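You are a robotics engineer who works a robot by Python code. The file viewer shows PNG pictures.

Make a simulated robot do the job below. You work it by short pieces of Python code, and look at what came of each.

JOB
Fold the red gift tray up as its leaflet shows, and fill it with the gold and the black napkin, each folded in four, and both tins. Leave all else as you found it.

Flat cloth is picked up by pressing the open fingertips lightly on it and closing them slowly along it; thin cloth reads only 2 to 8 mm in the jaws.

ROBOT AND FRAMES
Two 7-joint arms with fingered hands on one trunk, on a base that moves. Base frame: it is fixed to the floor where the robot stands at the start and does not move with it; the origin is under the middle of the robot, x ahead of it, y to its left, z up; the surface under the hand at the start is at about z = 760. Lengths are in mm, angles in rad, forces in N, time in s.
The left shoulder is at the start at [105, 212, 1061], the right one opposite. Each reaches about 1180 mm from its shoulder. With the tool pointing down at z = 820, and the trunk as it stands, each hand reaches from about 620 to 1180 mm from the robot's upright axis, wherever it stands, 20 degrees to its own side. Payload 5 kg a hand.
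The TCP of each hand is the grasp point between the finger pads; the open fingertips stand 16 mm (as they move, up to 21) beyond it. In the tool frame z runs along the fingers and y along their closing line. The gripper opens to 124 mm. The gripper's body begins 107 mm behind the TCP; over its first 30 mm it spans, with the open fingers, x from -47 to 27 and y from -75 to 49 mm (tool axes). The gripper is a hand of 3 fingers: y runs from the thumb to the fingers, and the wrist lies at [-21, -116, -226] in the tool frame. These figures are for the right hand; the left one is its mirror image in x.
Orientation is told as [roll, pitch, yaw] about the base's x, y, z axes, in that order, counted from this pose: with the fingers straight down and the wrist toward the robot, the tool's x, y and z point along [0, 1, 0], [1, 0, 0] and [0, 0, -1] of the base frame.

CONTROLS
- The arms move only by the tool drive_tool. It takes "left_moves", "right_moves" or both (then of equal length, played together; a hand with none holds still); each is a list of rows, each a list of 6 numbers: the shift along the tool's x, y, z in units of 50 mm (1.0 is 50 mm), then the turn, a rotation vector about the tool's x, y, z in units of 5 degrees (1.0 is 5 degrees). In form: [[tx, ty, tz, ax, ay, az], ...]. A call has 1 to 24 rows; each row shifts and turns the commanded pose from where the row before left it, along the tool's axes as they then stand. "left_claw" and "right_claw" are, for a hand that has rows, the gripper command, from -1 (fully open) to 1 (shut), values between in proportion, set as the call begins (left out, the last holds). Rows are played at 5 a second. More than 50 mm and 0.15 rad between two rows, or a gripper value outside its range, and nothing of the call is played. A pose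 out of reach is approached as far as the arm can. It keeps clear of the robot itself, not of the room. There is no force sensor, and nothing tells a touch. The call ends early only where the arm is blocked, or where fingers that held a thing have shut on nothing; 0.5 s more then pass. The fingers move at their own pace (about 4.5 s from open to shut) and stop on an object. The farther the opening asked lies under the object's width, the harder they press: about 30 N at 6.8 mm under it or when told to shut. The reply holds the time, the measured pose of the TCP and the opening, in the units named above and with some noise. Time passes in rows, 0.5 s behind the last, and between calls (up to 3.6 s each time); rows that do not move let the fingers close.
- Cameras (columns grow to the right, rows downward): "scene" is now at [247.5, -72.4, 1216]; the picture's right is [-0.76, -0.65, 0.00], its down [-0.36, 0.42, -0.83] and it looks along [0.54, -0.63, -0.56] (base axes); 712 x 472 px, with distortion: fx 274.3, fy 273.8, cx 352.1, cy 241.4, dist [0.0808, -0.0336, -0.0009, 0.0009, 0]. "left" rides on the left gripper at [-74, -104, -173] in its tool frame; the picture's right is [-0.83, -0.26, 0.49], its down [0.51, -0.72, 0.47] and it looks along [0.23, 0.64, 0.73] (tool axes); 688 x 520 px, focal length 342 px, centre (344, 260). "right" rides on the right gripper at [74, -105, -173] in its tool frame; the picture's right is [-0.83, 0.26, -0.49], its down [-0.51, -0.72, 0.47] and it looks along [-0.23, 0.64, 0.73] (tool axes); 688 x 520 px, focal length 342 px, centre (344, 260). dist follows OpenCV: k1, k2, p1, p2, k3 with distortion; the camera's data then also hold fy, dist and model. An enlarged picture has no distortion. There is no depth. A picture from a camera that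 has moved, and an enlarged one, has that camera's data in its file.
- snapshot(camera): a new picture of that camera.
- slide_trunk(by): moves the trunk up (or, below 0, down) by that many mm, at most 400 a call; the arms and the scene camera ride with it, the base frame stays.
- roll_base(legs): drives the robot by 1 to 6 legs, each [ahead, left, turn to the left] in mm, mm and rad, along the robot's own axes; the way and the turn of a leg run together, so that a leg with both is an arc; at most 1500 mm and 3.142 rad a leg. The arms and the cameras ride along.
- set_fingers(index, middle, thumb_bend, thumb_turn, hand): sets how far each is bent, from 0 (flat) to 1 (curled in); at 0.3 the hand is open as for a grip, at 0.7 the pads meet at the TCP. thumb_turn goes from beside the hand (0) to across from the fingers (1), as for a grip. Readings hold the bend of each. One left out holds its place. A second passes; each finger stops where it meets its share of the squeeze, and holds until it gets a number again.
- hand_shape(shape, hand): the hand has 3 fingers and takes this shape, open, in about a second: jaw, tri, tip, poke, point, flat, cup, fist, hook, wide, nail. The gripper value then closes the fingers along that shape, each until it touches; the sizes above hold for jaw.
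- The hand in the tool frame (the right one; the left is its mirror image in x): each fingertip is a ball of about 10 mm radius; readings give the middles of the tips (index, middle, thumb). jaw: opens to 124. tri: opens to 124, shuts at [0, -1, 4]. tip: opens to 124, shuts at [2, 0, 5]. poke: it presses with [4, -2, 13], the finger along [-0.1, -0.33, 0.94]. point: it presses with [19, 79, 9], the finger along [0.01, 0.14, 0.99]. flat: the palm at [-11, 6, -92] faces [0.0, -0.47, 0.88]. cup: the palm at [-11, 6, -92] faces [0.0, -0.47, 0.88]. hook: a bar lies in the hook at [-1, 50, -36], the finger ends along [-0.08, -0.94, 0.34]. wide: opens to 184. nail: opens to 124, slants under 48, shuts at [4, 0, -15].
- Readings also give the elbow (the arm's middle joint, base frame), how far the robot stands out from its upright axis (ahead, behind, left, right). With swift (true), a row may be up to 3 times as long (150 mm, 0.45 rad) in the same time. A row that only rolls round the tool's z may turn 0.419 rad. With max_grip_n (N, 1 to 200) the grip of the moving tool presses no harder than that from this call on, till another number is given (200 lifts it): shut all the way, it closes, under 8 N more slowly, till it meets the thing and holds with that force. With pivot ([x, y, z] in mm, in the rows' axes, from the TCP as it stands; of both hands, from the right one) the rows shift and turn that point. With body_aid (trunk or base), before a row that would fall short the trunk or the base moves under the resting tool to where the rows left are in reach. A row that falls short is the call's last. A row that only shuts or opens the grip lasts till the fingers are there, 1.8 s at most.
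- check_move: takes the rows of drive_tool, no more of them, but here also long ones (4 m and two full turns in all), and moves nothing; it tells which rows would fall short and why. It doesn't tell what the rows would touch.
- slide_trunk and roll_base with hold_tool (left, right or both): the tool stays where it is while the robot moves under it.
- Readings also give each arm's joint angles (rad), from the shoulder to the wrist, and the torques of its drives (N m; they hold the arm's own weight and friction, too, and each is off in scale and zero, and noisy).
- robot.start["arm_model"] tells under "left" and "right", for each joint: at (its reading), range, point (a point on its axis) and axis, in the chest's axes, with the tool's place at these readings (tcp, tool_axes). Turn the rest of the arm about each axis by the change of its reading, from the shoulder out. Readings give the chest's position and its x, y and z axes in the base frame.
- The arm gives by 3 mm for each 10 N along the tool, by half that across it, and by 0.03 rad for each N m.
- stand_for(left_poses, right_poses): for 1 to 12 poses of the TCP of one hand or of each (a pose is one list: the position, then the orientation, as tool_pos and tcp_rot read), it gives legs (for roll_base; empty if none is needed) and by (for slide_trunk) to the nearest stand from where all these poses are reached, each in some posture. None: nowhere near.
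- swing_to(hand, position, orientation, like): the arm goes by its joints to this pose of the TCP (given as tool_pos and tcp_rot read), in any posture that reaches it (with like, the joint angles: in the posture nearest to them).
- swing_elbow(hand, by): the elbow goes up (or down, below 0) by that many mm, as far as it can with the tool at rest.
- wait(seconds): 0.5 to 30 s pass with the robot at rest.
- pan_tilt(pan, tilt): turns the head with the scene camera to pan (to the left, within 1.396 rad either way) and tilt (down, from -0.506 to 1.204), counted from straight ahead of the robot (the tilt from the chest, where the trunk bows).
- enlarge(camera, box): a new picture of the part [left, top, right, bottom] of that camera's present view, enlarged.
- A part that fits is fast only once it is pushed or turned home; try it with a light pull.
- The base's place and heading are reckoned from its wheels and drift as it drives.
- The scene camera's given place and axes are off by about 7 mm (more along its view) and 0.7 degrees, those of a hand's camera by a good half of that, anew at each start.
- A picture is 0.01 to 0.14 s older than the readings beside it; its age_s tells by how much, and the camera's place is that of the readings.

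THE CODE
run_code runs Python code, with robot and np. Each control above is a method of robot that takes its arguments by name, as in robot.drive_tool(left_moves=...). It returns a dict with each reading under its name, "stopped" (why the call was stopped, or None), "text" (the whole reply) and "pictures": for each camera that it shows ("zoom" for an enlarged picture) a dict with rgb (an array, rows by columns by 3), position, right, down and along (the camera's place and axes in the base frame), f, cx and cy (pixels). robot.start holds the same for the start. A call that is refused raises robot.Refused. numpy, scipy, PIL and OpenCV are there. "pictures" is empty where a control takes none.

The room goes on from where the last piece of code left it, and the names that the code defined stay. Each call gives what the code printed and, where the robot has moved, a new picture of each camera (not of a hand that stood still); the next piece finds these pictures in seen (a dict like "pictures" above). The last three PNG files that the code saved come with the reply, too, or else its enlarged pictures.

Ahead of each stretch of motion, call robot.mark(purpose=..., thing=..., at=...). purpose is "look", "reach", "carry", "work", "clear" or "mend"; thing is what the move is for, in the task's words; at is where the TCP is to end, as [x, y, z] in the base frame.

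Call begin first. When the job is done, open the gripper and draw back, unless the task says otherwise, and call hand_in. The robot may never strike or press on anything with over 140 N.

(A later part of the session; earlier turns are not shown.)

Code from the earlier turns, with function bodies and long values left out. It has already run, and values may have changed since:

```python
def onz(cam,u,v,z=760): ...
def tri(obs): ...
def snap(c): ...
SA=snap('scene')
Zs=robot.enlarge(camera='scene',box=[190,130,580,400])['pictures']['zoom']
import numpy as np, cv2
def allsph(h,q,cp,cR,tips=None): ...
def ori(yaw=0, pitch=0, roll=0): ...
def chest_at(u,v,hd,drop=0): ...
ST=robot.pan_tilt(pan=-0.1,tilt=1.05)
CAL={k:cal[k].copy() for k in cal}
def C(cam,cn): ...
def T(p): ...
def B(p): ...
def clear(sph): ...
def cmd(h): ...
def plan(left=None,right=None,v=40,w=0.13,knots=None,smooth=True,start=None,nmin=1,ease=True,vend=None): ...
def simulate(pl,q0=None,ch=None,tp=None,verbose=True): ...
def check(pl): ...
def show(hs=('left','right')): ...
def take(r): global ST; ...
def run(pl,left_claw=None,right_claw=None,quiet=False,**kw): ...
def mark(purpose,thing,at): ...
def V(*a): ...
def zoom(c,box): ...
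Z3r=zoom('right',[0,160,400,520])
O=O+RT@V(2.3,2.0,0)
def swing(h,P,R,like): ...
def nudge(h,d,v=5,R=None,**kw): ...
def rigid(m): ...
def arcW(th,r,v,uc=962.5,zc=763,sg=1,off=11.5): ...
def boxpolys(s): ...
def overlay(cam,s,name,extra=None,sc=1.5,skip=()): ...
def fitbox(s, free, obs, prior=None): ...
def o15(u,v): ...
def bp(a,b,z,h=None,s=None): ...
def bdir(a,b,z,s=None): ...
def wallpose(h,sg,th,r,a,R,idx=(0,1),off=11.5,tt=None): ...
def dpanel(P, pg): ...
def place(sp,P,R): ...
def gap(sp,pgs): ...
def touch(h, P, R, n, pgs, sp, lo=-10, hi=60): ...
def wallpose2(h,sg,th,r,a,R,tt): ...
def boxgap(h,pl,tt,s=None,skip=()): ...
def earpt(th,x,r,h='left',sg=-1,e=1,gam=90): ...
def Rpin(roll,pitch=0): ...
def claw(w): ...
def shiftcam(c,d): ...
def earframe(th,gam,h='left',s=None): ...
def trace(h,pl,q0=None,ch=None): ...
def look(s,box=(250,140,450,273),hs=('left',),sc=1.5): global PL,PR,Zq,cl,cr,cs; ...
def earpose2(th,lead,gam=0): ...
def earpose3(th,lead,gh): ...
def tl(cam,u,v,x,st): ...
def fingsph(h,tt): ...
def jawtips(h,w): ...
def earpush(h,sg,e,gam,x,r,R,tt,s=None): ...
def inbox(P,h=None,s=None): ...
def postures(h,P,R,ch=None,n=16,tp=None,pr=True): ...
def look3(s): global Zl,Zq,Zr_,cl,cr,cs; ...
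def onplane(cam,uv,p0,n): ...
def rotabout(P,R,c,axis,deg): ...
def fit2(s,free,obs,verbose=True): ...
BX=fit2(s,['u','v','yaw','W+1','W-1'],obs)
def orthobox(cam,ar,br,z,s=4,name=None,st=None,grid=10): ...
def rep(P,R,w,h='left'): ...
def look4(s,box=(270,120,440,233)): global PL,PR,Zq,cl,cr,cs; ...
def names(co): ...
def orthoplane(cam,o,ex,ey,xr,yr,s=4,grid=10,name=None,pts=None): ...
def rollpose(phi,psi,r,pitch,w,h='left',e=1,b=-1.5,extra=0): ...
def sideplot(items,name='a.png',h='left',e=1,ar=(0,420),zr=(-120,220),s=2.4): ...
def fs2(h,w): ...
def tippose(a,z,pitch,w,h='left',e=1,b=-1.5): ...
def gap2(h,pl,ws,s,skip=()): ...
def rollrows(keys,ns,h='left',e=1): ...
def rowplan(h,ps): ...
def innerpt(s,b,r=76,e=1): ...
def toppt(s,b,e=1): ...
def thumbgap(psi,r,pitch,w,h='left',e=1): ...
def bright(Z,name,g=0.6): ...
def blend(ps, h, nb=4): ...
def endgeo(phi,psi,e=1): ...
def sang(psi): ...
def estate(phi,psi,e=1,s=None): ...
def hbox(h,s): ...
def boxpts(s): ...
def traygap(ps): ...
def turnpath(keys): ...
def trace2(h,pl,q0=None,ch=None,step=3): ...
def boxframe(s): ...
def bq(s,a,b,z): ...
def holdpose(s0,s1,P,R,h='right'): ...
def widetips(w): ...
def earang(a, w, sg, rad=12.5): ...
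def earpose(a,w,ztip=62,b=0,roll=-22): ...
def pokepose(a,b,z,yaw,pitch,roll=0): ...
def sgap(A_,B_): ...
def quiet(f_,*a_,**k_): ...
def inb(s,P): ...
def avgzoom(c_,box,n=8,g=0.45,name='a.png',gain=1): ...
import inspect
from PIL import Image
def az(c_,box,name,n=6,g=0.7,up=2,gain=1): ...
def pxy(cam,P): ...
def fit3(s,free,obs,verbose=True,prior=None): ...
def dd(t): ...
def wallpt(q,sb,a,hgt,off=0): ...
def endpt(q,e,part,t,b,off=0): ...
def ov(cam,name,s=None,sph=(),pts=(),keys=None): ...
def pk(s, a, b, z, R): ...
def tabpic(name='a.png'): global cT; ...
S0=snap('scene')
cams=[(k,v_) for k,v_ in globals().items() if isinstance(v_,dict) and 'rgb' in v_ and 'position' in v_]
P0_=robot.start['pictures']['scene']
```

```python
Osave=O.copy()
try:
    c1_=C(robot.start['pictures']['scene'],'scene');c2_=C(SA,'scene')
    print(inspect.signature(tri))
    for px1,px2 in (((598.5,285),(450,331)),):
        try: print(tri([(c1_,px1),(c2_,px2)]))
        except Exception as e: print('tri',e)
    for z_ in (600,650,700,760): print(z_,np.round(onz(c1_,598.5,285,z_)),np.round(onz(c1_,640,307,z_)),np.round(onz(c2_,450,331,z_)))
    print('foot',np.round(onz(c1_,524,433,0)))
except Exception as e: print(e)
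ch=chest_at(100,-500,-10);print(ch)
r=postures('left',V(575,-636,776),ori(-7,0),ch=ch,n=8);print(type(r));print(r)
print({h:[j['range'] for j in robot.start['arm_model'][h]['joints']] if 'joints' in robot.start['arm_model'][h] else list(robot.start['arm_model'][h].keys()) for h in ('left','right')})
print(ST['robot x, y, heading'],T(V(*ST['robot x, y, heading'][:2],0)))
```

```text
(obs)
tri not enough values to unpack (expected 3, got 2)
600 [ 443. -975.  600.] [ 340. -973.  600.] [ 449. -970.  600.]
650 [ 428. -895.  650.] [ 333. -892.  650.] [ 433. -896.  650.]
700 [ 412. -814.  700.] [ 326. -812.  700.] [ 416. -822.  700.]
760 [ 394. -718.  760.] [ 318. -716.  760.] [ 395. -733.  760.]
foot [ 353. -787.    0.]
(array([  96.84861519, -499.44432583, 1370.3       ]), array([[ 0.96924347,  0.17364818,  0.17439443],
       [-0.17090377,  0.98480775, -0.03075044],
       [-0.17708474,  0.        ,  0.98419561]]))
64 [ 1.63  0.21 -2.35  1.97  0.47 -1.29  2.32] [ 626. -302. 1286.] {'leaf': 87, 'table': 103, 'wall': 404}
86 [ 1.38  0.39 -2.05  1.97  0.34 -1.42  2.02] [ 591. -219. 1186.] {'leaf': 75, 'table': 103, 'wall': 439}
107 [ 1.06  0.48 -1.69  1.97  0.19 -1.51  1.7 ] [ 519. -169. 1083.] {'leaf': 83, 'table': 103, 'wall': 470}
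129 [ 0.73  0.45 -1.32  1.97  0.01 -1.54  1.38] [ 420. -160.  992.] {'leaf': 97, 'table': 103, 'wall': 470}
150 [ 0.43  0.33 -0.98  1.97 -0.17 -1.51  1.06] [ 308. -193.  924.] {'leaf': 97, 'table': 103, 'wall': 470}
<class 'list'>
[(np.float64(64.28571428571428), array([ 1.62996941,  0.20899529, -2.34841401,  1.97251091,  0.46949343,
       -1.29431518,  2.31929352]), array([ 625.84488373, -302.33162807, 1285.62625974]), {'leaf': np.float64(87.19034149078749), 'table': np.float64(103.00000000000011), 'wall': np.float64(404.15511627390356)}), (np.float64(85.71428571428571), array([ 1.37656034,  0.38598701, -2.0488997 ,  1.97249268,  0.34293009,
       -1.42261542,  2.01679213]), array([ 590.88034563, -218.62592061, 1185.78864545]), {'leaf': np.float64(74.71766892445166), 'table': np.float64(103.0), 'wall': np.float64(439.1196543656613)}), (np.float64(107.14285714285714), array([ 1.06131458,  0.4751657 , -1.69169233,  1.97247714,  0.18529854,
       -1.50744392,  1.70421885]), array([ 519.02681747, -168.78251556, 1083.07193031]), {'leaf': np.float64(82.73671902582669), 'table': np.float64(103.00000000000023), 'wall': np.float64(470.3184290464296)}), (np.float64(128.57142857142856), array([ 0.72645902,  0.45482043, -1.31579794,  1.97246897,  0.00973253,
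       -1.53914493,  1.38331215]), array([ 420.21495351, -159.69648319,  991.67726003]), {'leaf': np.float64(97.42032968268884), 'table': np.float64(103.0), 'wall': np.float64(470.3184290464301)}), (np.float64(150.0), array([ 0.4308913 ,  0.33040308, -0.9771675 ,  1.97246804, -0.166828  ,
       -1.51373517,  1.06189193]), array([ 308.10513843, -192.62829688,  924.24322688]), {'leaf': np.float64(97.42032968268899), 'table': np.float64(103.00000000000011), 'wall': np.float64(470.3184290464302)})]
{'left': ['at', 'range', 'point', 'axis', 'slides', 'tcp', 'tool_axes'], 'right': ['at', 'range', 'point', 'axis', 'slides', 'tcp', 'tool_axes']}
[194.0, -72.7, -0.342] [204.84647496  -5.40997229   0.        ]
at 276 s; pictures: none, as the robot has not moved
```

```python
RNG={h:np.array(robot.start['arm_model'][h]['range'],float) for h in ('left','right')}
print(RNG['left'].round(2).tolist(),RNG['right'].round(2).tolist())
KP={'G1L':('left',V(575,-636,776),ori(-7,0)),'G1R':('right',V(575,-832,776),ori(7,0)),
'G2':('left',V(570,-735,776),ori(-90,0)),
'B1L':('left',V(878,-676,776),ori(-11,0)),'B1R':('right',V(864,-870,776),ori(3,0)),
'B2':('left',V(780,-770,776),ori(-94,0)),
'TR1':('left',V(861,-170,790),ori(-83,0)),'TR2':('left',V(865,-250,900),ori(-83,0)),
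'tinG':('left',V(998,-508,780),ori(-60,0)),'tinB':('left',V(822,-508,780),ori(-90,0)),'tinGr':('right',V(998,-508,780),ori(45,0))}
def evalst(u,v,hd,drop=0,keys=None):
    ch=chest_at(u,v,hd,drop);out={}
    for k,(h,P,R) in KP.items():
        if keys and k not in keys: continue
        r=postures(h,P,R,ch=ch,n=12,pr=False)
        o=[]
        for sw,q,el,cl_ in r:
            mg=np.minimum(q-RNG[h][:,0],RNG[h][:,1]-q).min()
            if mg>0.1 and cl_['leaf']>25 and cl_['wall']>25: o.append((int(sw),round(mg,1),int(cl_['leaf'])))
        out[k]=o
    return out
import time;t0=time.time()
for st in ((120,-540,0),(180,-540,0),(120,-540,-10)):
    print(st)
    for k,o in evalst(*st).items(): print('  ',k,[(a,float(b),c) for a,b,c in o])
print(time.time()-t0)
```

```text
[[-1.15, 2.97], [-0.4, 2.57], [-2.57, 2.57], [0.03, 2.51], [-2.86, 2.86], [-2.01, 2.01], [-3.0, 3.0]] [[-1.15, 2.97], [-0.4, 2.57], [-2.57, 2.57], [0.03, 2.51], [-2.86, 2.86], [-2.01, 2.01], [-3.0, 3.0]]
(120, -540, 0)
   G1L [(68, 0.2, 90), (81, 0.4, 87), (95, 0.5, 89), (109, 0.5, 97), (122, 0.5, 97), (136, 0.5, 97), (150, 0.5, 97)]
   G1R [(54, 0.1, 282), (68, 0.4, 282), (81, 0.4, 282), (95, 0.4, 282), (109, 0.4, 282), (122, 0.4, 282), (136, 0.4, 282), (150, 0.4, 282)]
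   G2 [(54, 0.2, 45), (54, 0.1, 50), (68, 0.3, 32), (81, 0.5, 25), (95, 0.7, 25), (109, 0.8, 28), (122, 0.7, 35), (122, 0.2, 35), (136, 0.7, 44), (136, 0.3, 44), (150, 0.6, 55), (150, 0.5, 55)]
   B1L [(54, 0.2, 26)]
   B1R [(54, 0.3, 278), (68, 0.6, 278), (81, 1.0, 278), (95, 1.0, 278), (109, 1.0, 278), (122, 1.0, 278), (136, 1.0, 278), (150, 0.8, 278)]
   B2 [(54, 0.1, 35), (54, 0.2, 35)]
   TR1 [(40, 0.1, 48), (54, 0.4, 35)]
   TR2 [(54, 0.3, 86), (68, 0.4, 86), (68, 0.6, 86), (81, 0.7, 86), (81, 0.9, 86), (95, 0.9, 63), (95, 0.9, 63), (109, 0.8, 40), (109, 0.8, 40)]
   tinG [(40, 0.2, 62), (54, 0.1, 54), (54, 0.3, 57), (68, 0.4, 44), (68, 0.5, 46), (81, 0.6, 32), (81, 0.6, 35)]
   tinB [(54, 0.1, 33), (54, 0.3, 33)]
   tinGr [(40, 0.1, 149), (54, 0.3, 151), (54, 0.2, 150), (54, 0.3, 151), (54, 0.2, 150), (68, 0.5, 151), (68, 0.3, 151), (68, 0.4, 151), (81, 0.6, 149), (81, 0.2, 150), (95, 0.6, 145), (95, 0.2, 145), (109, 0.6, 138), (109, 0.2, 139), (122, 0.5, 129), (122, 0.3, 130), (136, 0.5, 119), (136, 0.3, 119), (150, 0.4, 107), (150, 0.4, 107)]
(180, -540, 0)
   G1L [(68, 0.2, 67), (81, 0.3, 57), (95, 0.4, 56), (109, 0.4, 59), (122, 0.4, 86), (136, 0.4, 97), (150, 0.4, 97)]
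   G1R [(54, 0.2, 282), (68, 0.3, 282), (81, 0.3, 282), (95, 0.3, 282), (109, 0.3, 282), (122, 0.3, 282), (136, 0.3, 282), (150, 0.3, 282)]
   G2 [(54, 0.1, 35), (136, 0.7, 29), (136, 0.2, 29), (150, 0.6, 42), (150, 0.4, 42)]
   B1L [(54, 0.2, 40)]
   B1R [(54, 0.2, 278), (68, 0.6, 278), (81, 0.9, 278), (95, 0.9, 278), (109, 0.9, 278), (122, 0.9, 278), (136, 0.9, 278), (150, 0.8, 278)]
   B2 [(54, 0.2, 54), (54, 0.2, 55), (68, 0.4, 34), (68, 0.4, 34)]
   TR1 [(54, 0.2, 56), (54, 0.4, 56), (68, 0.5, 39), (68, 0.7, 39)]
   TR2 [(54, 0.2, 86), (54, 0.2, 86), (68, 0.5, 86), (68, 0.5, 86), (81, 0.8, 86), (81, 0.9, 86), (95, 0.9, 63), (95, 0.9, 63), (109, 0.8, 35), (109, 0.8, 35)]
   tinG [(54, 0.2, 94), (54, 0.3, 95), (68, 0.5, 75), (68, 0.5, 76), (81, 0.8, 54), (81, 0.6, 54), (95, 0.8, 33), (95, 0.5, 33)]
   tinB [(54, 0.2, 33), (54, 0.2, 33), (68, 0.5, 33), (68, 0.5, 33)]
   tinGr [(54, 0.3, 154), (54, 0.2, 154), (68, 0.5, 154), (81, 0.7, 154), (95, 0.7, 154), (109, 0.7, 154), (122, 0.7, 154), (136, 0.6, 142), (136, 0.1, 142), (150, 0.5, 124), (150, 0.2, 124)]
(120, -540, -10)
   G1L [(68, 0.2, 76), (81, 0.4, 69), (95, 0.5, 72), (109, 0.5, 82), (122, 0.5, 97), (136, 0.5, 97), (150, 0.5, 97)]
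   G1R [(68, 0.4, 282), (81, 0.4, 282), (95, 0.4, 282), (109, 0.4, 282), (122, 0.4, 282), (136, 0.4, 282), (150, 0.4, 282)]
   G2 [(54, 0.2, 39), (122, 0.7, 26), (122, 0.1, 26), (136, 0.7, 36), (136, 0.3, 36), (150, 0.7, 48), (150, 0.4, 48)]
   B1L [(54, 0.2, 34)]
   B1R [(54, 0.3, 278), (68, 0.5, 278), (81, 0.8, 278), (95, 1.1, 278), (109, 1.0, 278), (122, 1.0, 278), (136, 0.9, 278), (150, 0.7, 278)]
   B2 [(54, 0.2, 47), (54, 0.3, 47), (68, 0.5, 27), (68, 0.5, 27)]
   TR1 [(40, 0.1, 60), (54, 0.1, 47), (54, 0.4, 47), (68, 0.4, 31), (68, 0.8, 31)]
   TR2 [(54, 0.2, 86), (54, 0.2, 86), (68, 0.5, 86), (68, 0.6, 86), (81, 0.7, 86), (81, 1.0, 86), (95, 0.9, 63), (95, 0.9, 63), (109, 0.8, 37), (109, 0.8, 37), (109, 0.8, 47)]
   tinG [(40, 0.1, 95), (54, 0.2, 80), (54, 0.3, 82), (68, 0.5, 64), (68, 0.6, 65), (81, 0.8, 46), (81, 0.7, 46), (95, 0.8, 27), (95, 0.6, 27)]
   tinB [(54, 0.2, 33), (54, 0.3, 33), (68, 0.6, 31), (68, 0.6, 31)]
   tinGr [(27, 0.2, 109), (27, 0.1, 109), (40, 0.2, 109), (40, 0.2, 109), (54, 0.2, 109), (54, 0.2, 109), (68, 0.2, 109), (68, 0.2, 109), (81, 0.2, 107), (81, 0.2, 108), (95, 0.2, 105), (95, 0.2, 106), (109, 0.2, 102), (109, 0.2, 103), (122, 0.2, 97), (122, 0.2, 99), (136, 0.2, 92), (136, 0.2, 95), (150, 0.2, 87), (150, 0.2, 90)]
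36.43510174751282
at 276 s; pictures: none, as the robot has not moved
```

```python
import types
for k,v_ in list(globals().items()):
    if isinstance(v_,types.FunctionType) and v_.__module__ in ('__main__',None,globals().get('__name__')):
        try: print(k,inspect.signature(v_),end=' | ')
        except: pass
print()
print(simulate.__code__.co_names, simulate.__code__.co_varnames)
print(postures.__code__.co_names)
r=simulate(plan(left=[(cmd('left')[0]+V(0,0,50),cmd('left')[1])],v=25));print(r)
```

```text
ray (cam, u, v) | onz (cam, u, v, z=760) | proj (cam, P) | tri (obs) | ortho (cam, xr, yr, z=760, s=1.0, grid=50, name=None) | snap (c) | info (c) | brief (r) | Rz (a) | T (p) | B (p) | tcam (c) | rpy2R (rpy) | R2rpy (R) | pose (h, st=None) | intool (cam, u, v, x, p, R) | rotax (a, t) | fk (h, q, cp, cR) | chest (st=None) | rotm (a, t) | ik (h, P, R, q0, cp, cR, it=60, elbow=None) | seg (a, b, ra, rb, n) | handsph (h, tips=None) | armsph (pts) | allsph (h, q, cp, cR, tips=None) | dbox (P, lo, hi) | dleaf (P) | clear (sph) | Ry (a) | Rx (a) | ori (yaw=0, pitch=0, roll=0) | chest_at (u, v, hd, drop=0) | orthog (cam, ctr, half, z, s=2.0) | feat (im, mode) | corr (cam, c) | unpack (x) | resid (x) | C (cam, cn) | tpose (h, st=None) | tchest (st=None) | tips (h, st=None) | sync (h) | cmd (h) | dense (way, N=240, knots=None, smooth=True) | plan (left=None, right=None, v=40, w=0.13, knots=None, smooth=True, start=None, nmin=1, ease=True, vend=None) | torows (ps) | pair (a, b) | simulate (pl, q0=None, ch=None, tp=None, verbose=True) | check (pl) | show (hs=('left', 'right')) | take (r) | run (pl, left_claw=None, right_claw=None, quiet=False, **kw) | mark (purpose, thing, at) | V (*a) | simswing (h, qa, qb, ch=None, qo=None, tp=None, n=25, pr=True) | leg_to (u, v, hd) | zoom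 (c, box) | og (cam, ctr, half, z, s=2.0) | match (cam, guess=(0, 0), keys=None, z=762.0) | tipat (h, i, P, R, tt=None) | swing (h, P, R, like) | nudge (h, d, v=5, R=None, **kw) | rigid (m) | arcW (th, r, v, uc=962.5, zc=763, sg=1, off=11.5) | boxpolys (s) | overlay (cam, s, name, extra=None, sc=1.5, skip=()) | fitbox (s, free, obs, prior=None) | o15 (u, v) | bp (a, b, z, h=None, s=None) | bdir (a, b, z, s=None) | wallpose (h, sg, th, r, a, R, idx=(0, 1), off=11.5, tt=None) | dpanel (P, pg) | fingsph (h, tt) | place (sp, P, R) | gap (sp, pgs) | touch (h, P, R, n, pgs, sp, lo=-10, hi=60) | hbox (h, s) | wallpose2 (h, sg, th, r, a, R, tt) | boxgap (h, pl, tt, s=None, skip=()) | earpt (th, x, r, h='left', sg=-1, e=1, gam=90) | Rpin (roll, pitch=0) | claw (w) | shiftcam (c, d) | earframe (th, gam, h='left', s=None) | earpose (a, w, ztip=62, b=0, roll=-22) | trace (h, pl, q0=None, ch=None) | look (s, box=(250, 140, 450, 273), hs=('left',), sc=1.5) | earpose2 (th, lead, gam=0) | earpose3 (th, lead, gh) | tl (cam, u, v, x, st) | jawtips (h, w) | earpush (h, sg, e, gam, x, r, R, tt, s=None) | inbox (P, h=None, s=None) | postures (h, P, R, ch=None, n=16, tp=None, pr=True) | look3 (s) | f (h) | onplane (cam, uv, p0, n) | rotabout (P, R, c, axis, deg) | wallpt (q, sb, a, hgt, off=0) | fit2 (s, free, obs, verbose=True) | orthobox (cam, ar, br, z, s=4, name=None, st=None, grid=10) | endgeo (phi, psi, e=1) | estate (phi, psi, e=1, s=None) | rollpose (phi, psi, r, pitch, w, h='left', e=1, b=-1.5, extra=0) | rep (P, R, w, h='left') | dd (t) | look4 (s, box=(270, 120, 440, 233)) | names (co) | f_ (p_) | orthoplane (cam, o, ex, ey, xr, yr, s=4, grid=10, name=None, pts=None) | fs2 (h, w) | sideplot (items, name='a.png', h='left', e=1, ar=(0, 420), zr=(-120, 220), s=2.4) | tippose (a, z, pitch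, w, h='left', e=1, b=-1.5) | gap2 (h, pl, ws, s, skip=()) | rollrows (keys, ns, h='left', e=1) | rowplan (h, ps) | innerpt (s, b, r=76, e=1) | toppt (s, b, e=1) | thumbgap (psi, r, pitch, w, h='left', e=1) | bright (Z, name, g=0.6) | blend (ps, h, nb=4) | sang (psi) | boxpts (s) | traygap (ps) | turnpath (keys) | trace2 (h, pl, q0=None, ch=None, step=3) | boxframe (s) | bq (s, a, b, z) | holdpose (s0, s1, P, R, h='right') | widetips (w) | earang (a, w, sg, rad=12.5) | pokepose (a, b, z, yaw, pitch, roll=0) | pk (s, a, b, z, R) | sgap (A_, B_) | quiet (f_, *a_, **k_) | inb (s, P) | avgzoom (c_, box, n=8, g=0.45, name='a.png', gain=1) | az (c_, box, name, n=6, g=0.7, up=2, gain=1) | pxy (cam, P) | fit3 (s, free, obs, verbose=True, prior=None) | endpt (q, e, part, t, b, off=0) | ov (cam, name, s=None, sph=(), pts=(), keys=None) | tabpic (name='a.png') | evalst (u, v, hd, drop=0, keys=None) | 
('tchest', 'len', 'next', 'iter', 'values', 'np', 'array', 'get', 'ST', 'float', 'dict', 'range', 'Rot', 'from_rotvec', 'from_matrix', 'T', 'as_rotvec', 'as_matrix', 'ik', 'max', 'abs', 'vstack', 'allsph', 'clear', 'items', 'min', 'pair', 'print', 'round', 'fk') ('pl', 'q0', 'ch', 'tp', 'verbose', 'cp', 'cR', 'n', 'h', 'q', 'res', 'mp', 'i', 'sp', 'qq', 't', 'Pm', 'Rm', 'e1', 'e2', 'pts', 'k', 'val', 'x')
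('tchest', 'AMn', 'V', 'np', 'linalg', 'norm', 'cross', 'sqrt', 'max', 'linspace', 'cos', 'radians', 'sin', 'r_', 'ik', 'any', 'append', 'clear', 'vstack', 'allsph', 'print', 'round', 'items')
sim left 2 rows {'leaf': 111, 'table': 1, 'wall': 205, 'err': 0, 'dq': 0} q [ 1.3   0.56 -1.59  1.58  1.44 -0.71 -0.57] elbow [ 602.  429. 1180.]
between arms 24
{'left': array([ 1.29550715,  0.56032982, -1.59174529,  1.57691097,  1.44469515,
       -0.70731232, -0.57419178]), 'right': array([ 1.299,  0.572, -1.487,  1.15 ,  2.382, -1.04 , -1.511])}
at 276 s; pictures: none, as the robot has not moved
```

```python
def sim2(left=None,right=None,st=None,q=None,ch=None,v=40,tp=None,lab='',**kw):
    pl=plan(left=left,right=right,v=v,start=st,**kw)
    st=dict(st)
    n=len(next(iter(pl.values())))
    for h in ('left','right'):
        if h not in pl: pl[h]=[st[h]]*n
    print('--',lab);q=simulate(pl,q0=q,ch=ch,tp=tp)
    return {h:pl[h][-1] for h in pl},q
JT=lambda w:{h:jawtips(h,w) for h in ('left','right')}
st0={h:cmd(h) for h in ('left','right')};q0_={h:np.array(ST[h+'_joint angles'],float) for h in ('left','right')}
TL=V(835,-45,960);TRr=V(890,-200,990)
stA,qA=sim2(left=[(V(841,-44,880),cmd('left')[1]),(TL,ori(-88,0))],right=[(V(905,-110,940),ori(94,12,2)),(TRr,ori(90,0))],st=st0,q=q0_,tp=JT(66),lab='up')
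SU,SV=170,-540
d_=V(SU-204.8,SV+5.4,0)
for t in (0.25,0.5,0.75,1):
    ch=chest_at(204.8+d_[0]*t,-5.4+d_[1]*t,0)
    print(t,[{k:round(v_) for k,v_ in clear(np.vstack(allsph(h,qA[h],*ch))).items()} for h in ('left','right')])
chS=chest_at(SU,SV,0)
stB={h:(stA[h][0]+d_,stA[h][1]) for h in stA}
stC,qC=sim2(left=[(V(650,-670,960),ori(-90,0)),(V(480,-735,850),ori(-90,0)),(V(478,-735,776),ori(-90,0))],right=[(V(780,-760,950),ori(90,0)),(V(675,-733,850),ori(90,0)),(V(675,-733,776),ori(90,0))],st=stB,q=qA,ch=chS,tp=JT(66),lab='to gold')
stD,qD=sim2(left=[(V(478,-735,895),ori(-90,0)),(V(478,-870,785),ori(-90,-20))],right=[(V(675,-733,895),ori(90,0)),(V(675,-870,785),ori(90,20))],st=stC,q=qC,ch=chS,tp=JT(6),lab='lay')
stE,qE=sim2(left=[(V(500,-860,860),ori(-70,0)),(V(575,-810,830),ori(0,0)),(V(575,-810,776),ori(0,0))],right=[(V(675,-930,860),ori(90,10)),(V(700,-1050,900),ori(80,0)),(V(700,-1080,920),ori(80,0))],st=stD,q=qD,ch=chS,tp=JT(66),lab='G2')
stF,qF=sim2(left=[(V(575,-810,900),ori(0,0)),(V(780,-680,1000),ori(-40,0)),(V(865,-450,1000),ori(-83,0)),(V(868,-265,1000),ori(-83,0)),(V(868,-265,900),ori(-83,0)),(V(860,-160,790),ori(-83,15))],st=stE,q=qE,ch=chS,tp=JT(10),lab='tray')
```

```text
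-- up
sim left 7 rows {'leaf': 111, 'table': 2, 'wall': 186, 'err': 0, 'dq': 1} q [ 1.43  0.6  -1.52  1.67  1.64 -0.91 -0.58] elbow [ 617.  443. 1238.]
sim right 7 rows {'leaf': 53, 'table': 90, 'wall': 74, 'err': 0, 'dq': 1} q [ 1.6   0.86 -1.67  1.52  2.07 -1.   -1.13] elbow [ 553. -558. 1313.]
between arms 14
0.25 [{'leaf': 109, 'table': 288, 'wall': 193}, {'leaf': 169, 'table': 318, 'wall': 133}]
0.5 [{'leaf': 105, 'table': 288, 'wall': 202}, {'leaf': 179, 'table': 318, 'wall': 142}]
0.75 [{'leaf': 101, 'table': 288, 'wall': 211}, {'leaf': 187, 'table': 318, 'wall': 150}]
1 [{'leaf': 97, 'table': 288, 'wall': 219}, {'leaf': 253, 'table': 318, 'wall': 159}]
-- to gold
sim left 14 rows {'leaf': 55, 'table': 0, 'wall': 219, 'err': 0, 'dq': 1} q [ 1.09  0.38 -1.79  1.99  0.68 -0.81  0.22] elbow [ 544. -185. 1080.]
sim right 14 rows {'leaf': 179, 'table': 0, 'wall': 159, 'err': 0, 'dq': 1} q [ 1.32  0.99 -1.83  1.78  1.84 -0.6  -1.11] elbow [  450. -1131.  1238.]
between arms 44
-- lay
sim left 10 rows {'leaf': 43, 'table': 0, 'wall': 427, 'err': 0, 'dq': 1} q [ 1.18 -0.1  -1.81  1.63  0.91 -1.17  0.28] elbow [ 581. -409. 1106.]
sim right 10 rows {'leaf': 180, 'table': 0, 'wall': 342, 'err': 0, 'dq': 3} q [ 1.07  1.15 -1.57  1.5   2.57 -0.92 -1.96] elbow [  363. -1174.  1224.]
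between arms 106
-- G2
sim left 16 rows {'leaf': 36, 'table': -5, 'wall': 444, 'err': 0, 'dq': 1} q [ 0.79  0.04 -1.55  1.74 -0.03 -1.7   1.54] elbow [ 464. -346.  976.]
sim right 16 rows {'leaf': 317, 'table': -4, 'wall': 336, 'err': 0, 'dq': 0} q [ 1.36  1.4  -1.59  1.52  2.23 -1.07 -1.59] elbow [  295. -1217.  1321.]
between arms 90
-- tray
sim left 29 rows {'leaf': -12, 'table': 0, 'wall': 163, 'err': 0, 'dq': 2} q [ 0.91  0.79 -0.87  0.96  2.04 -1.28 -1.71] elbow [ 440.   -6. 1117.]
sim right 29 rows {'leaf': 526, 'table': 144, 'wall': 337, 'err': 0, 'dq': 0} q [ 1.36  1.4  -1.59  1.52  2.23 -1.07 -1.59] elbow [  295. -1217.  1321.]
between arms 205
at 276 s; pictures: none, as the robot has not moved
```

```python
TL=V(838,-44,945);TRr=V(895,-215,940)
pl=plan(left=[(V(841,-44,865),ori(-85,0,3)),(TL,ori(-88,0))],right=[(V(905,-125,925),ori(94,12,2)),(TRr,ori(90,0))],v=30)
simulate(pl);check(pl)
mark('clear','red gift tray',TL)
run(pl,left_claw=claw(66),max_grip_n=25)
take(robot.hand_shape(shape='jaw',hand='right'))
show()
cS=az('scene',(150,150,330,270),'a.png',n=2)
```

```text
sim left 8 rows {'leaf': 111, 'table': 1, 'wall': 183, 'err': 0, 'dq': 0} q [ 1.42  0.59 -1.52  1.65  1.64 -0.89 -0.61] elbow [ 616.  441. 1231.]
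sim right 8 rows {'leaf': 53, 'table': 105, 'wall': 74, 'err': 0, 'dq': 1} q [ 1.53  0.84 -1.67  1.46  2.08 -0.98 -1.21] elbow [ 553. -553. 1289.]
between arms 21
check: every row is in reach
left fingertips at the last pose, as now bent (base frame): [[763.0, -340.0, 939.0], [786.0, -347.0, 939.0], [784.0, -300.0, 941.0]]
right fingertips at the last pose, as now bent (base frame): [[769.0, -500.0, 936.0], [783.0, -510.0, 997.0], [764.0, -503.0, 990.0]]
left tcp [837.8 -44.4 944.1] off cmd [-0.2 -0.4 -0.9] [ 0.   0.  -0.1] w 64.2 jaw bend [0.49, 0.49, 0.51, 1.0]
   tips [[831.1, -87.7, 939.7], [855.0, -85.5, 939.1], [837.2, -0.4, 940.3]] tool [[-8.1, 43.0, 4.4], [15.8, 41.6, 5.0], [0.8, -44.0, 3.8]]
   q [1.41, 0.59, -1.52, 1.65, 1.63, -0.9, -0.61] tq [43.2, -1.2, 22.2, 8.0, 0.4, 0.9, 0.1] elbow [ 616.  440. 1229.] {'leaf': 131, 'table': 168, 'wall': 183}
right tcp [ 893.7 -215.5  939. ] off cmd [-1.3 -0.5 -1. ] [ 0.2 -0.  -0.1] w 0.0 poke bend [0.71, 0.93, 1.0, 1.0]
   tips [[889.3, -215.1, 935.2], [907.0, -219.5, 995.7], [885.5, -219.4, 988.1]] tool [[4.4, 0.4, 3.8], [-13.3, -3.8, -56.7], [8.2, -3.7, -49.1]]
   q [1.53, 0.85, -1.66, 1.46, 2.08, -0.98, -1.21] tq [35.6, 5.3, 18.3, -3.8, 1.5, -0.0, 0.8] elbow [ 552. -554. 1288.] {'leaf': 131, 'table': 165, 'wall': 123}
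t 278.8 between arms 70 stopped None
left tcp [837.6 -44.3 943.8] off cmd [-0.4 -0.3 -1.2] [ 0.   0.  -0.1] w 64.2 jaw bend [0.49, 0.49, 0.51, 1.0]
   tips [[830.9, -87.6, 939.4], [854.7, -85.4, 938.8], [836.9, -0.3, 940.0]] tool [[-8.1, 43.0, 4.4], [15.8, 41.6, 5.0], [0.8, -44.0, 3.8]]
   q [1.41, 0.59, -1.52, 1.65, 1.63, -0.9, -0.61] tq [44.1, -0.9, 22.5, 8.0, 0.4, 1.0, 0.1] elbow [ 616.  440. 1229.] {'leaf': 131, 'table': 168, 'wall': 183}
right tcp [ 893.7 -215.3  938.9] off cmd [-1.3 -0.3 -1.1] [ 0.2 -0.  -0.1] w 116.0 jaw bend [0.33, 0.32, 0.34, 0.98]
   tips [[885.7, -148.6, 933.2], [910.0, -147.3, 934.1], [893.3, -282.8, 936.0]] tool [[8.1, 66.7, 6.0], [-16.2, 68.0, 5.1], [0.3, -67.5, 2.6]]
   q [1.52, 0.85, -1.66, 1.46, 2.08, -0.98, -1.21] tq [37.2, 7.1, 18.4, -2.6, 1.4, -0.0, 0.8] elbow [ 552. -554. 1288.] {'leaf': 130, 'table': 161, 'wall': 123}
t 279.7 between arms 48 stopped None
at 280 s; pictures: scene, right, left, a.png
```

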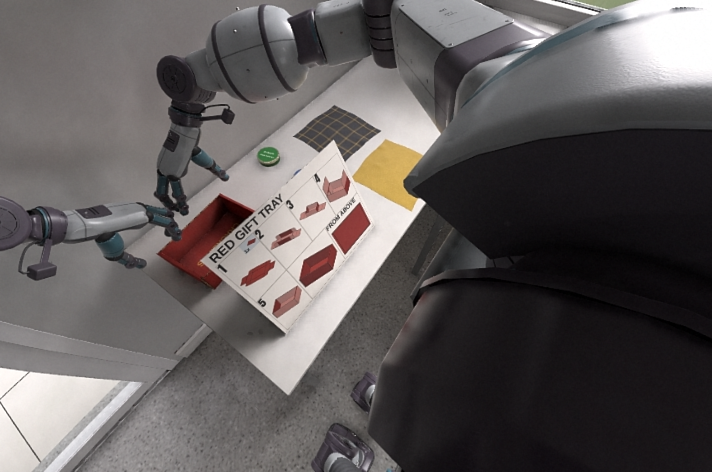

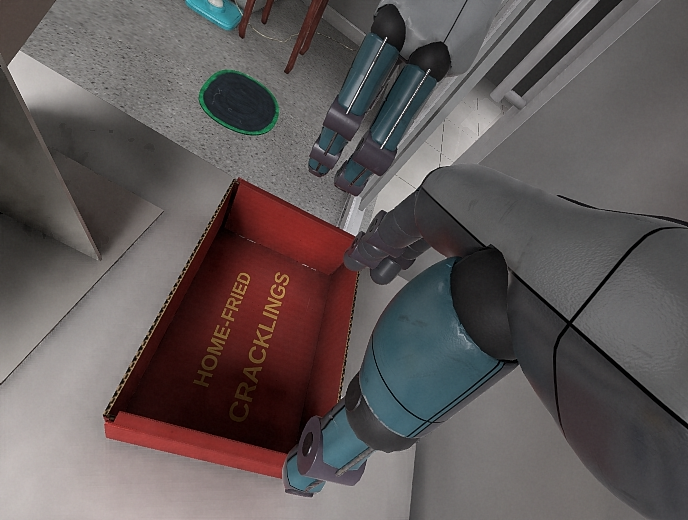

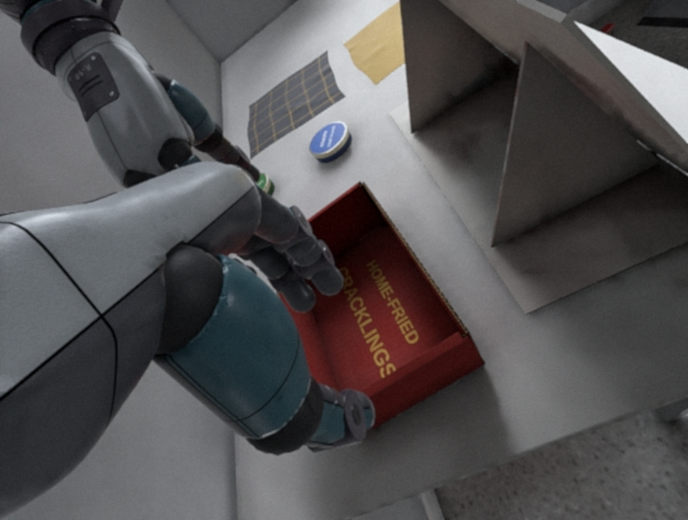

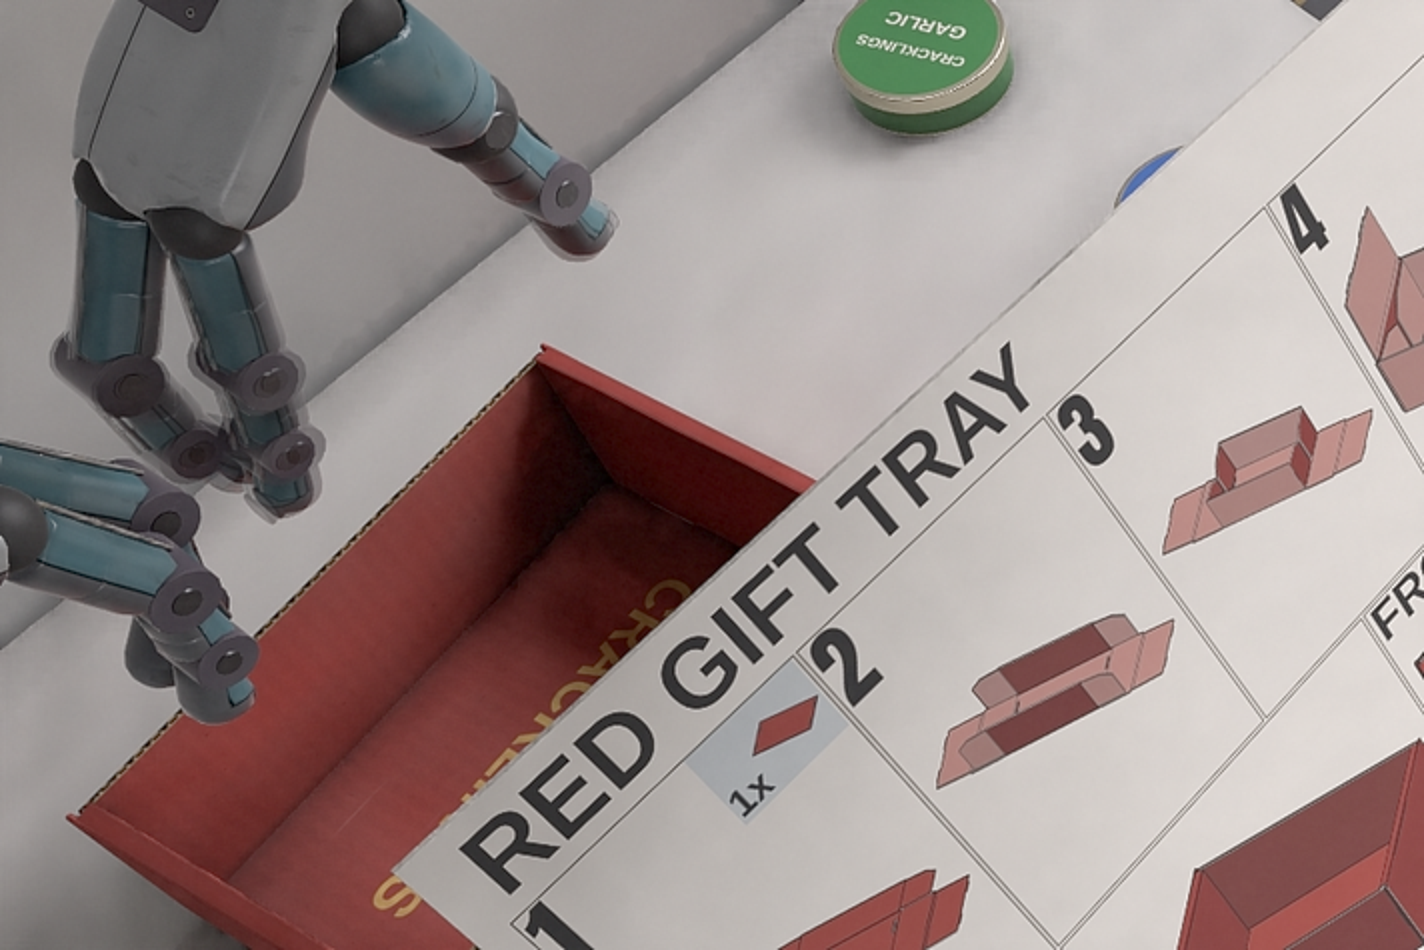

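```python
cR1=az('right',(60,160,420,500),'a.png',n=2,g=0.7)
cL1=az('left',(220,0,560,430),'b.png',n=3,g=0.7)
cS1=az('scene',(140,90,430,300),'c.png',n=2)
print(cR1['img'].shape,cL1['img'].shape)
```

```text
(1040, 1376, 3) (1040, 1376, 3)
at 280 s; pictures: a.png, b.png, c.png
```

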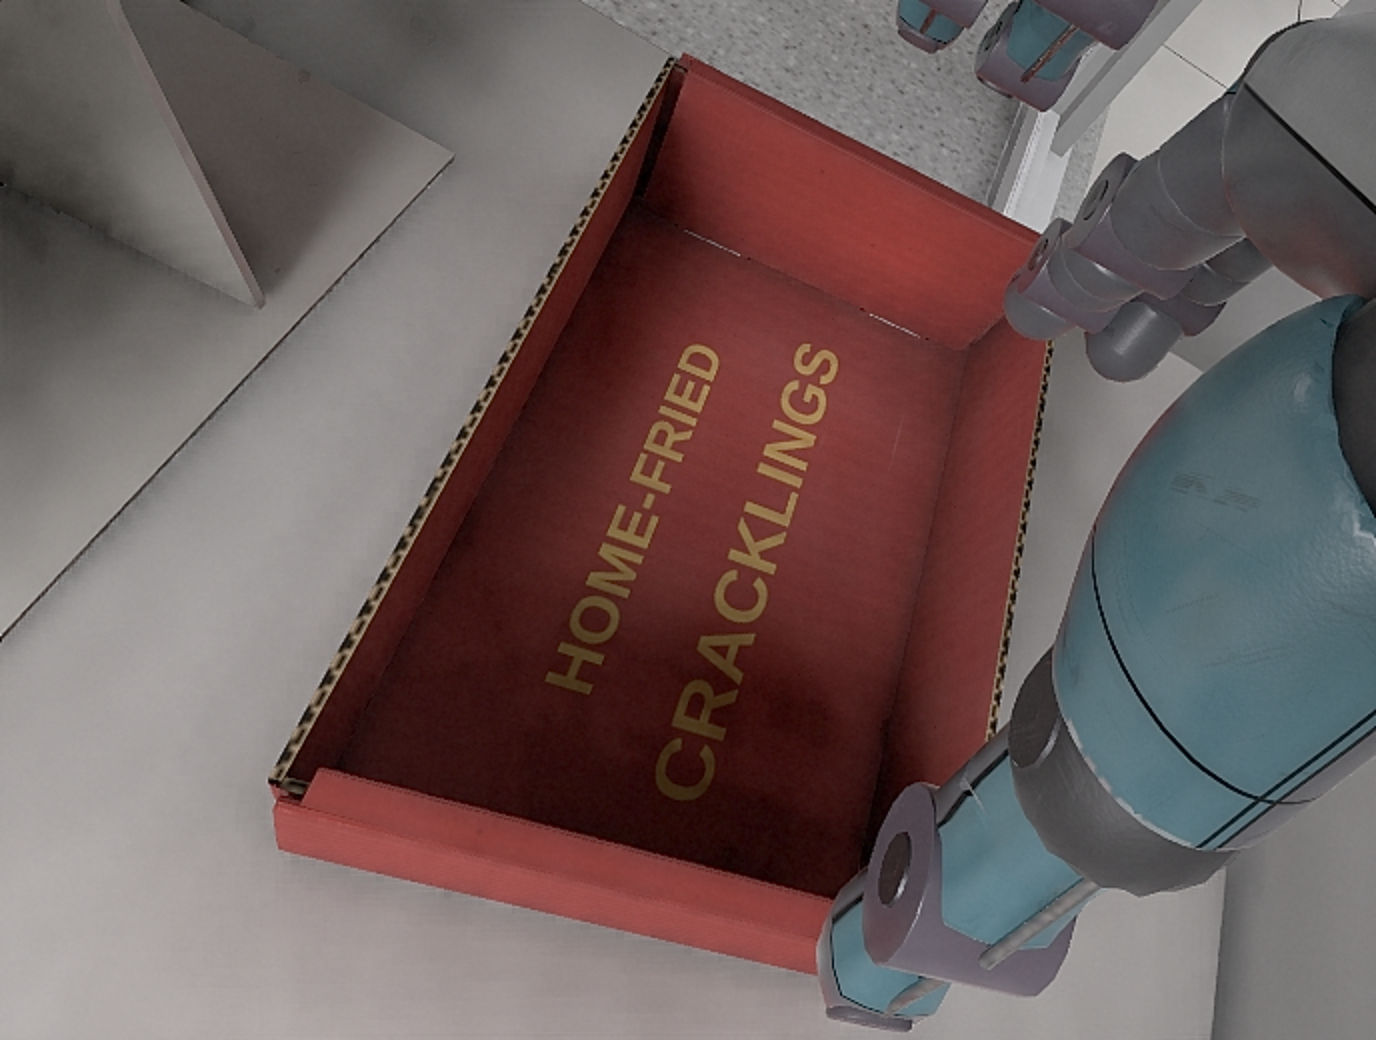

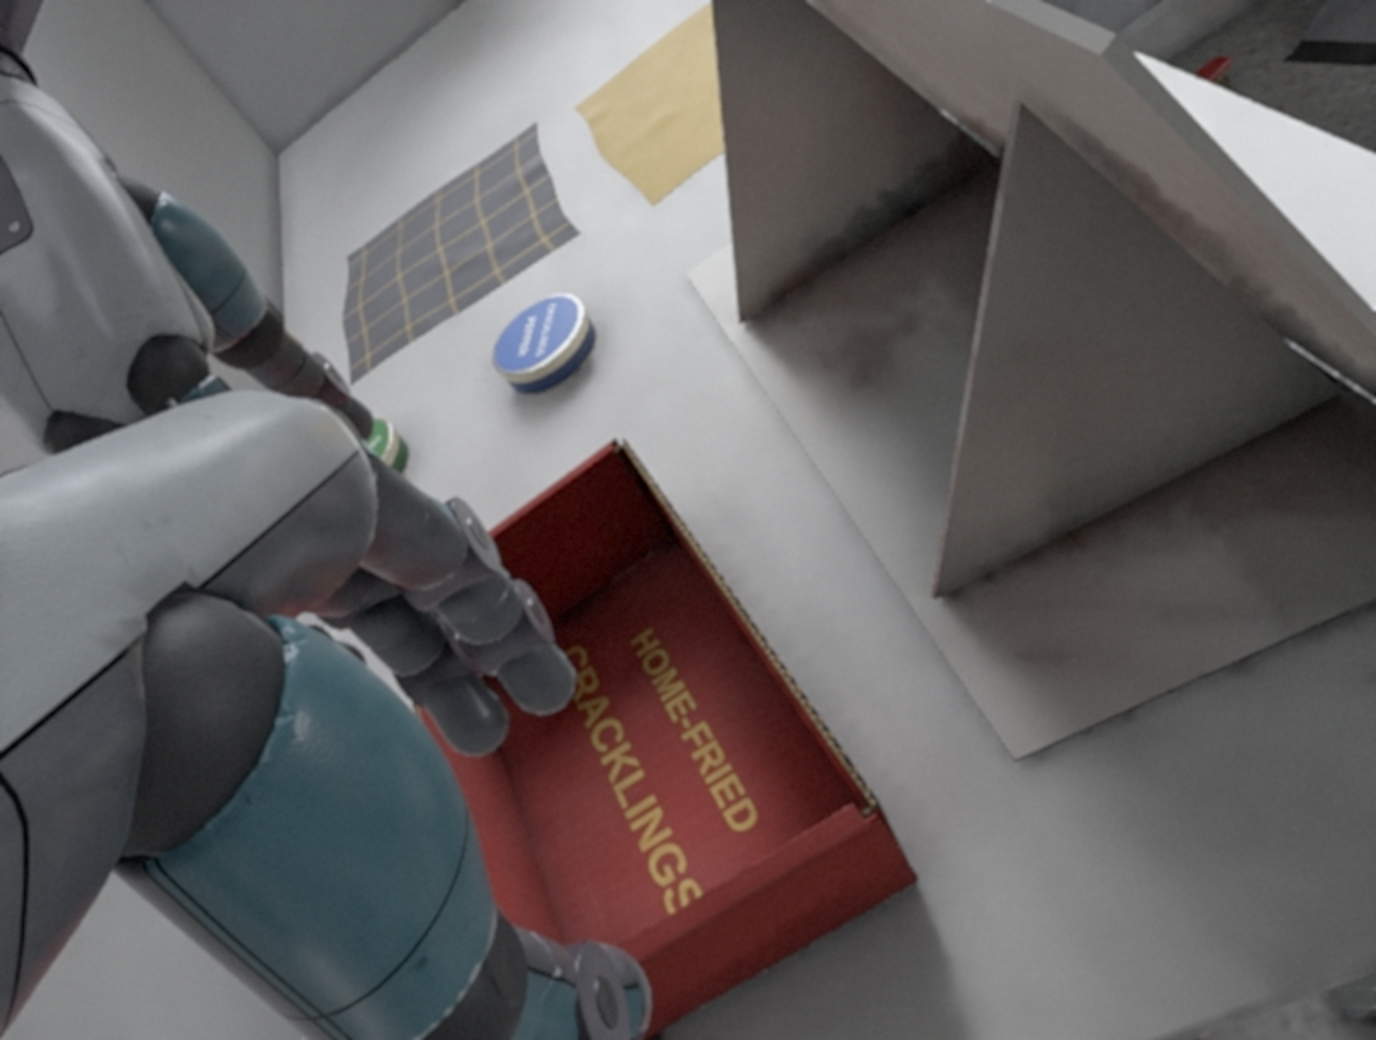

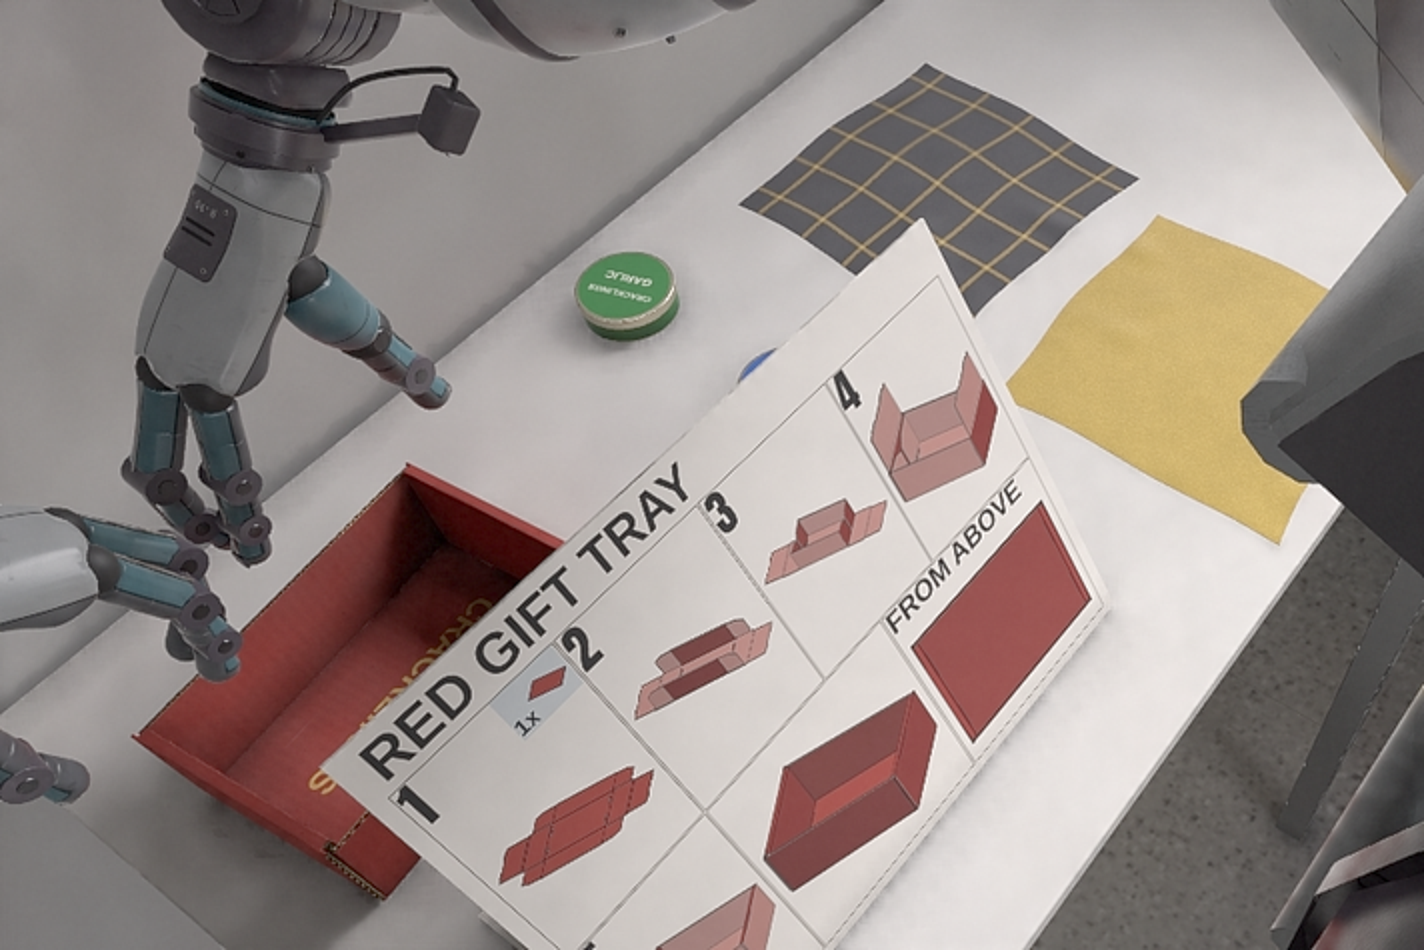

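```python
def onzp(cam,x_,y_,z_):
    return np.array(onz(cam,(x_+.5)/cam['up']-.5,(y_+.5)/cam['up']-.5,z_))
print('red',onzp(cL1,1213,68,0).round(),'dark',onzp(cL1,1290,58,0).round(),onzp(cL1,1290,58,620).round())
print('foot',onzp(cS1,1290,832,0).round())
REFS={'gold_nl':onzp(cS1,1280,545,761),'gold_fr':onzp(cS1,1158,215,761),'blk_fl':onzp(cS1,739,204,761),'blk_fr':onzp(cS1,925,64,761),'blk_nr':onzp(cS1,1139,179,761),'leaf_tr':onzp(cS1,921,218,1027),'leaf_tl':onzp(cS1,321,762,1027),'green':onzp(cS1,624,286,790)}
print({k:v_.round(1).tolist() for k,v_ in REFS.items()})
sF=dict(BX,**{'W-1':87,'S+1':92,'I+1':88})
obs=[(cS1,(407,463),lambda q:endpt(q,-1,'O',81,78.5,0)),(cS1,(132,736),lambda q:endpt(q,1,'O',81,78.5,0)),(cS1,(385,899),lambda q:endpt(q,1,'O',-1,-78.5,1.25))]
sS=fit3(sF,['u','v','yaw'],obs)
obs=[(cL1,(916,879),lambda q:endpt(q,1,'O',-1,-78.5,1.25)),(cL1,(873,806),lambda q:wallpt(q,-1,115.5,78)),(cL1,(621,441),lambda q:wallpt(q,-1,-115.5,78))]
sL4=fit3(sF,['u','v','z','yaw'],obs)
obs=[(cR1,(672,60),lambda q:wallpt(q,-1,115.5,78)),(cR1,(276,780),lambda q:wallpt(q,-1,-115.5,78)),(cR1,(958,351),lambda q:endpt(q,1,'I',76,71,1.25)),(cR1,(643,207),lambda q:endpt(q,1,'I',76,-71,1.25)),(cR1,(278,848),lambda q:endpt(q,-1,'O',-1,-78.5,1.25))]
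sR4=fit3(sF,['u','v','z','yaw','W-1'],obs)
cX=az('left',(520,0,688,127),'a.png',n=4,g=0.6)
```

```text
red [ -285. -1300.     0.] dark [ -350. -1216.     0.] [ 263. -515.  620.]
foot [ 361. -783.    0.]
{'gold_nl': [442.5, -612.3, 761.0], 'gold_fr': [699.3, -857.8, 761.0], 'blk_fl': [1004.9, -660.2, 761.0], 'blk_fr': [988.8, -907.5, 761.0], 'blk_nr': [737.3, -887.4, 761.0], 'leaf_tr': [662.5, -497.3, 1027.0], 'leaf_tl': [669.1, -81.5, 1027.0], 'green': [989.4, -511.7, 790.0]}
{'u': 853.2, 'v': -162.5, 'yaw': 5.7} [[-1.5, 0.1], [0.1, -3.3], [1.4, 3.2]]
{'u': 865.1, 'v': -159.4, 'z': 766.6, 'yaw': 6.1} [[0.1, -0.5], [-0.0, 0.6], [-0.0, -0.1]]
{'u': 861.2, 'v': -168.2, 'z': 760.4, 'yaw': 6.7, 'W-1': 86.6} [[0.3, -0.0], [-0.6, 1.6], [0.3, 0.8], [-0.8, -0.8], [0.8, -1.6]]
at 280 s; pictures: a.png
```

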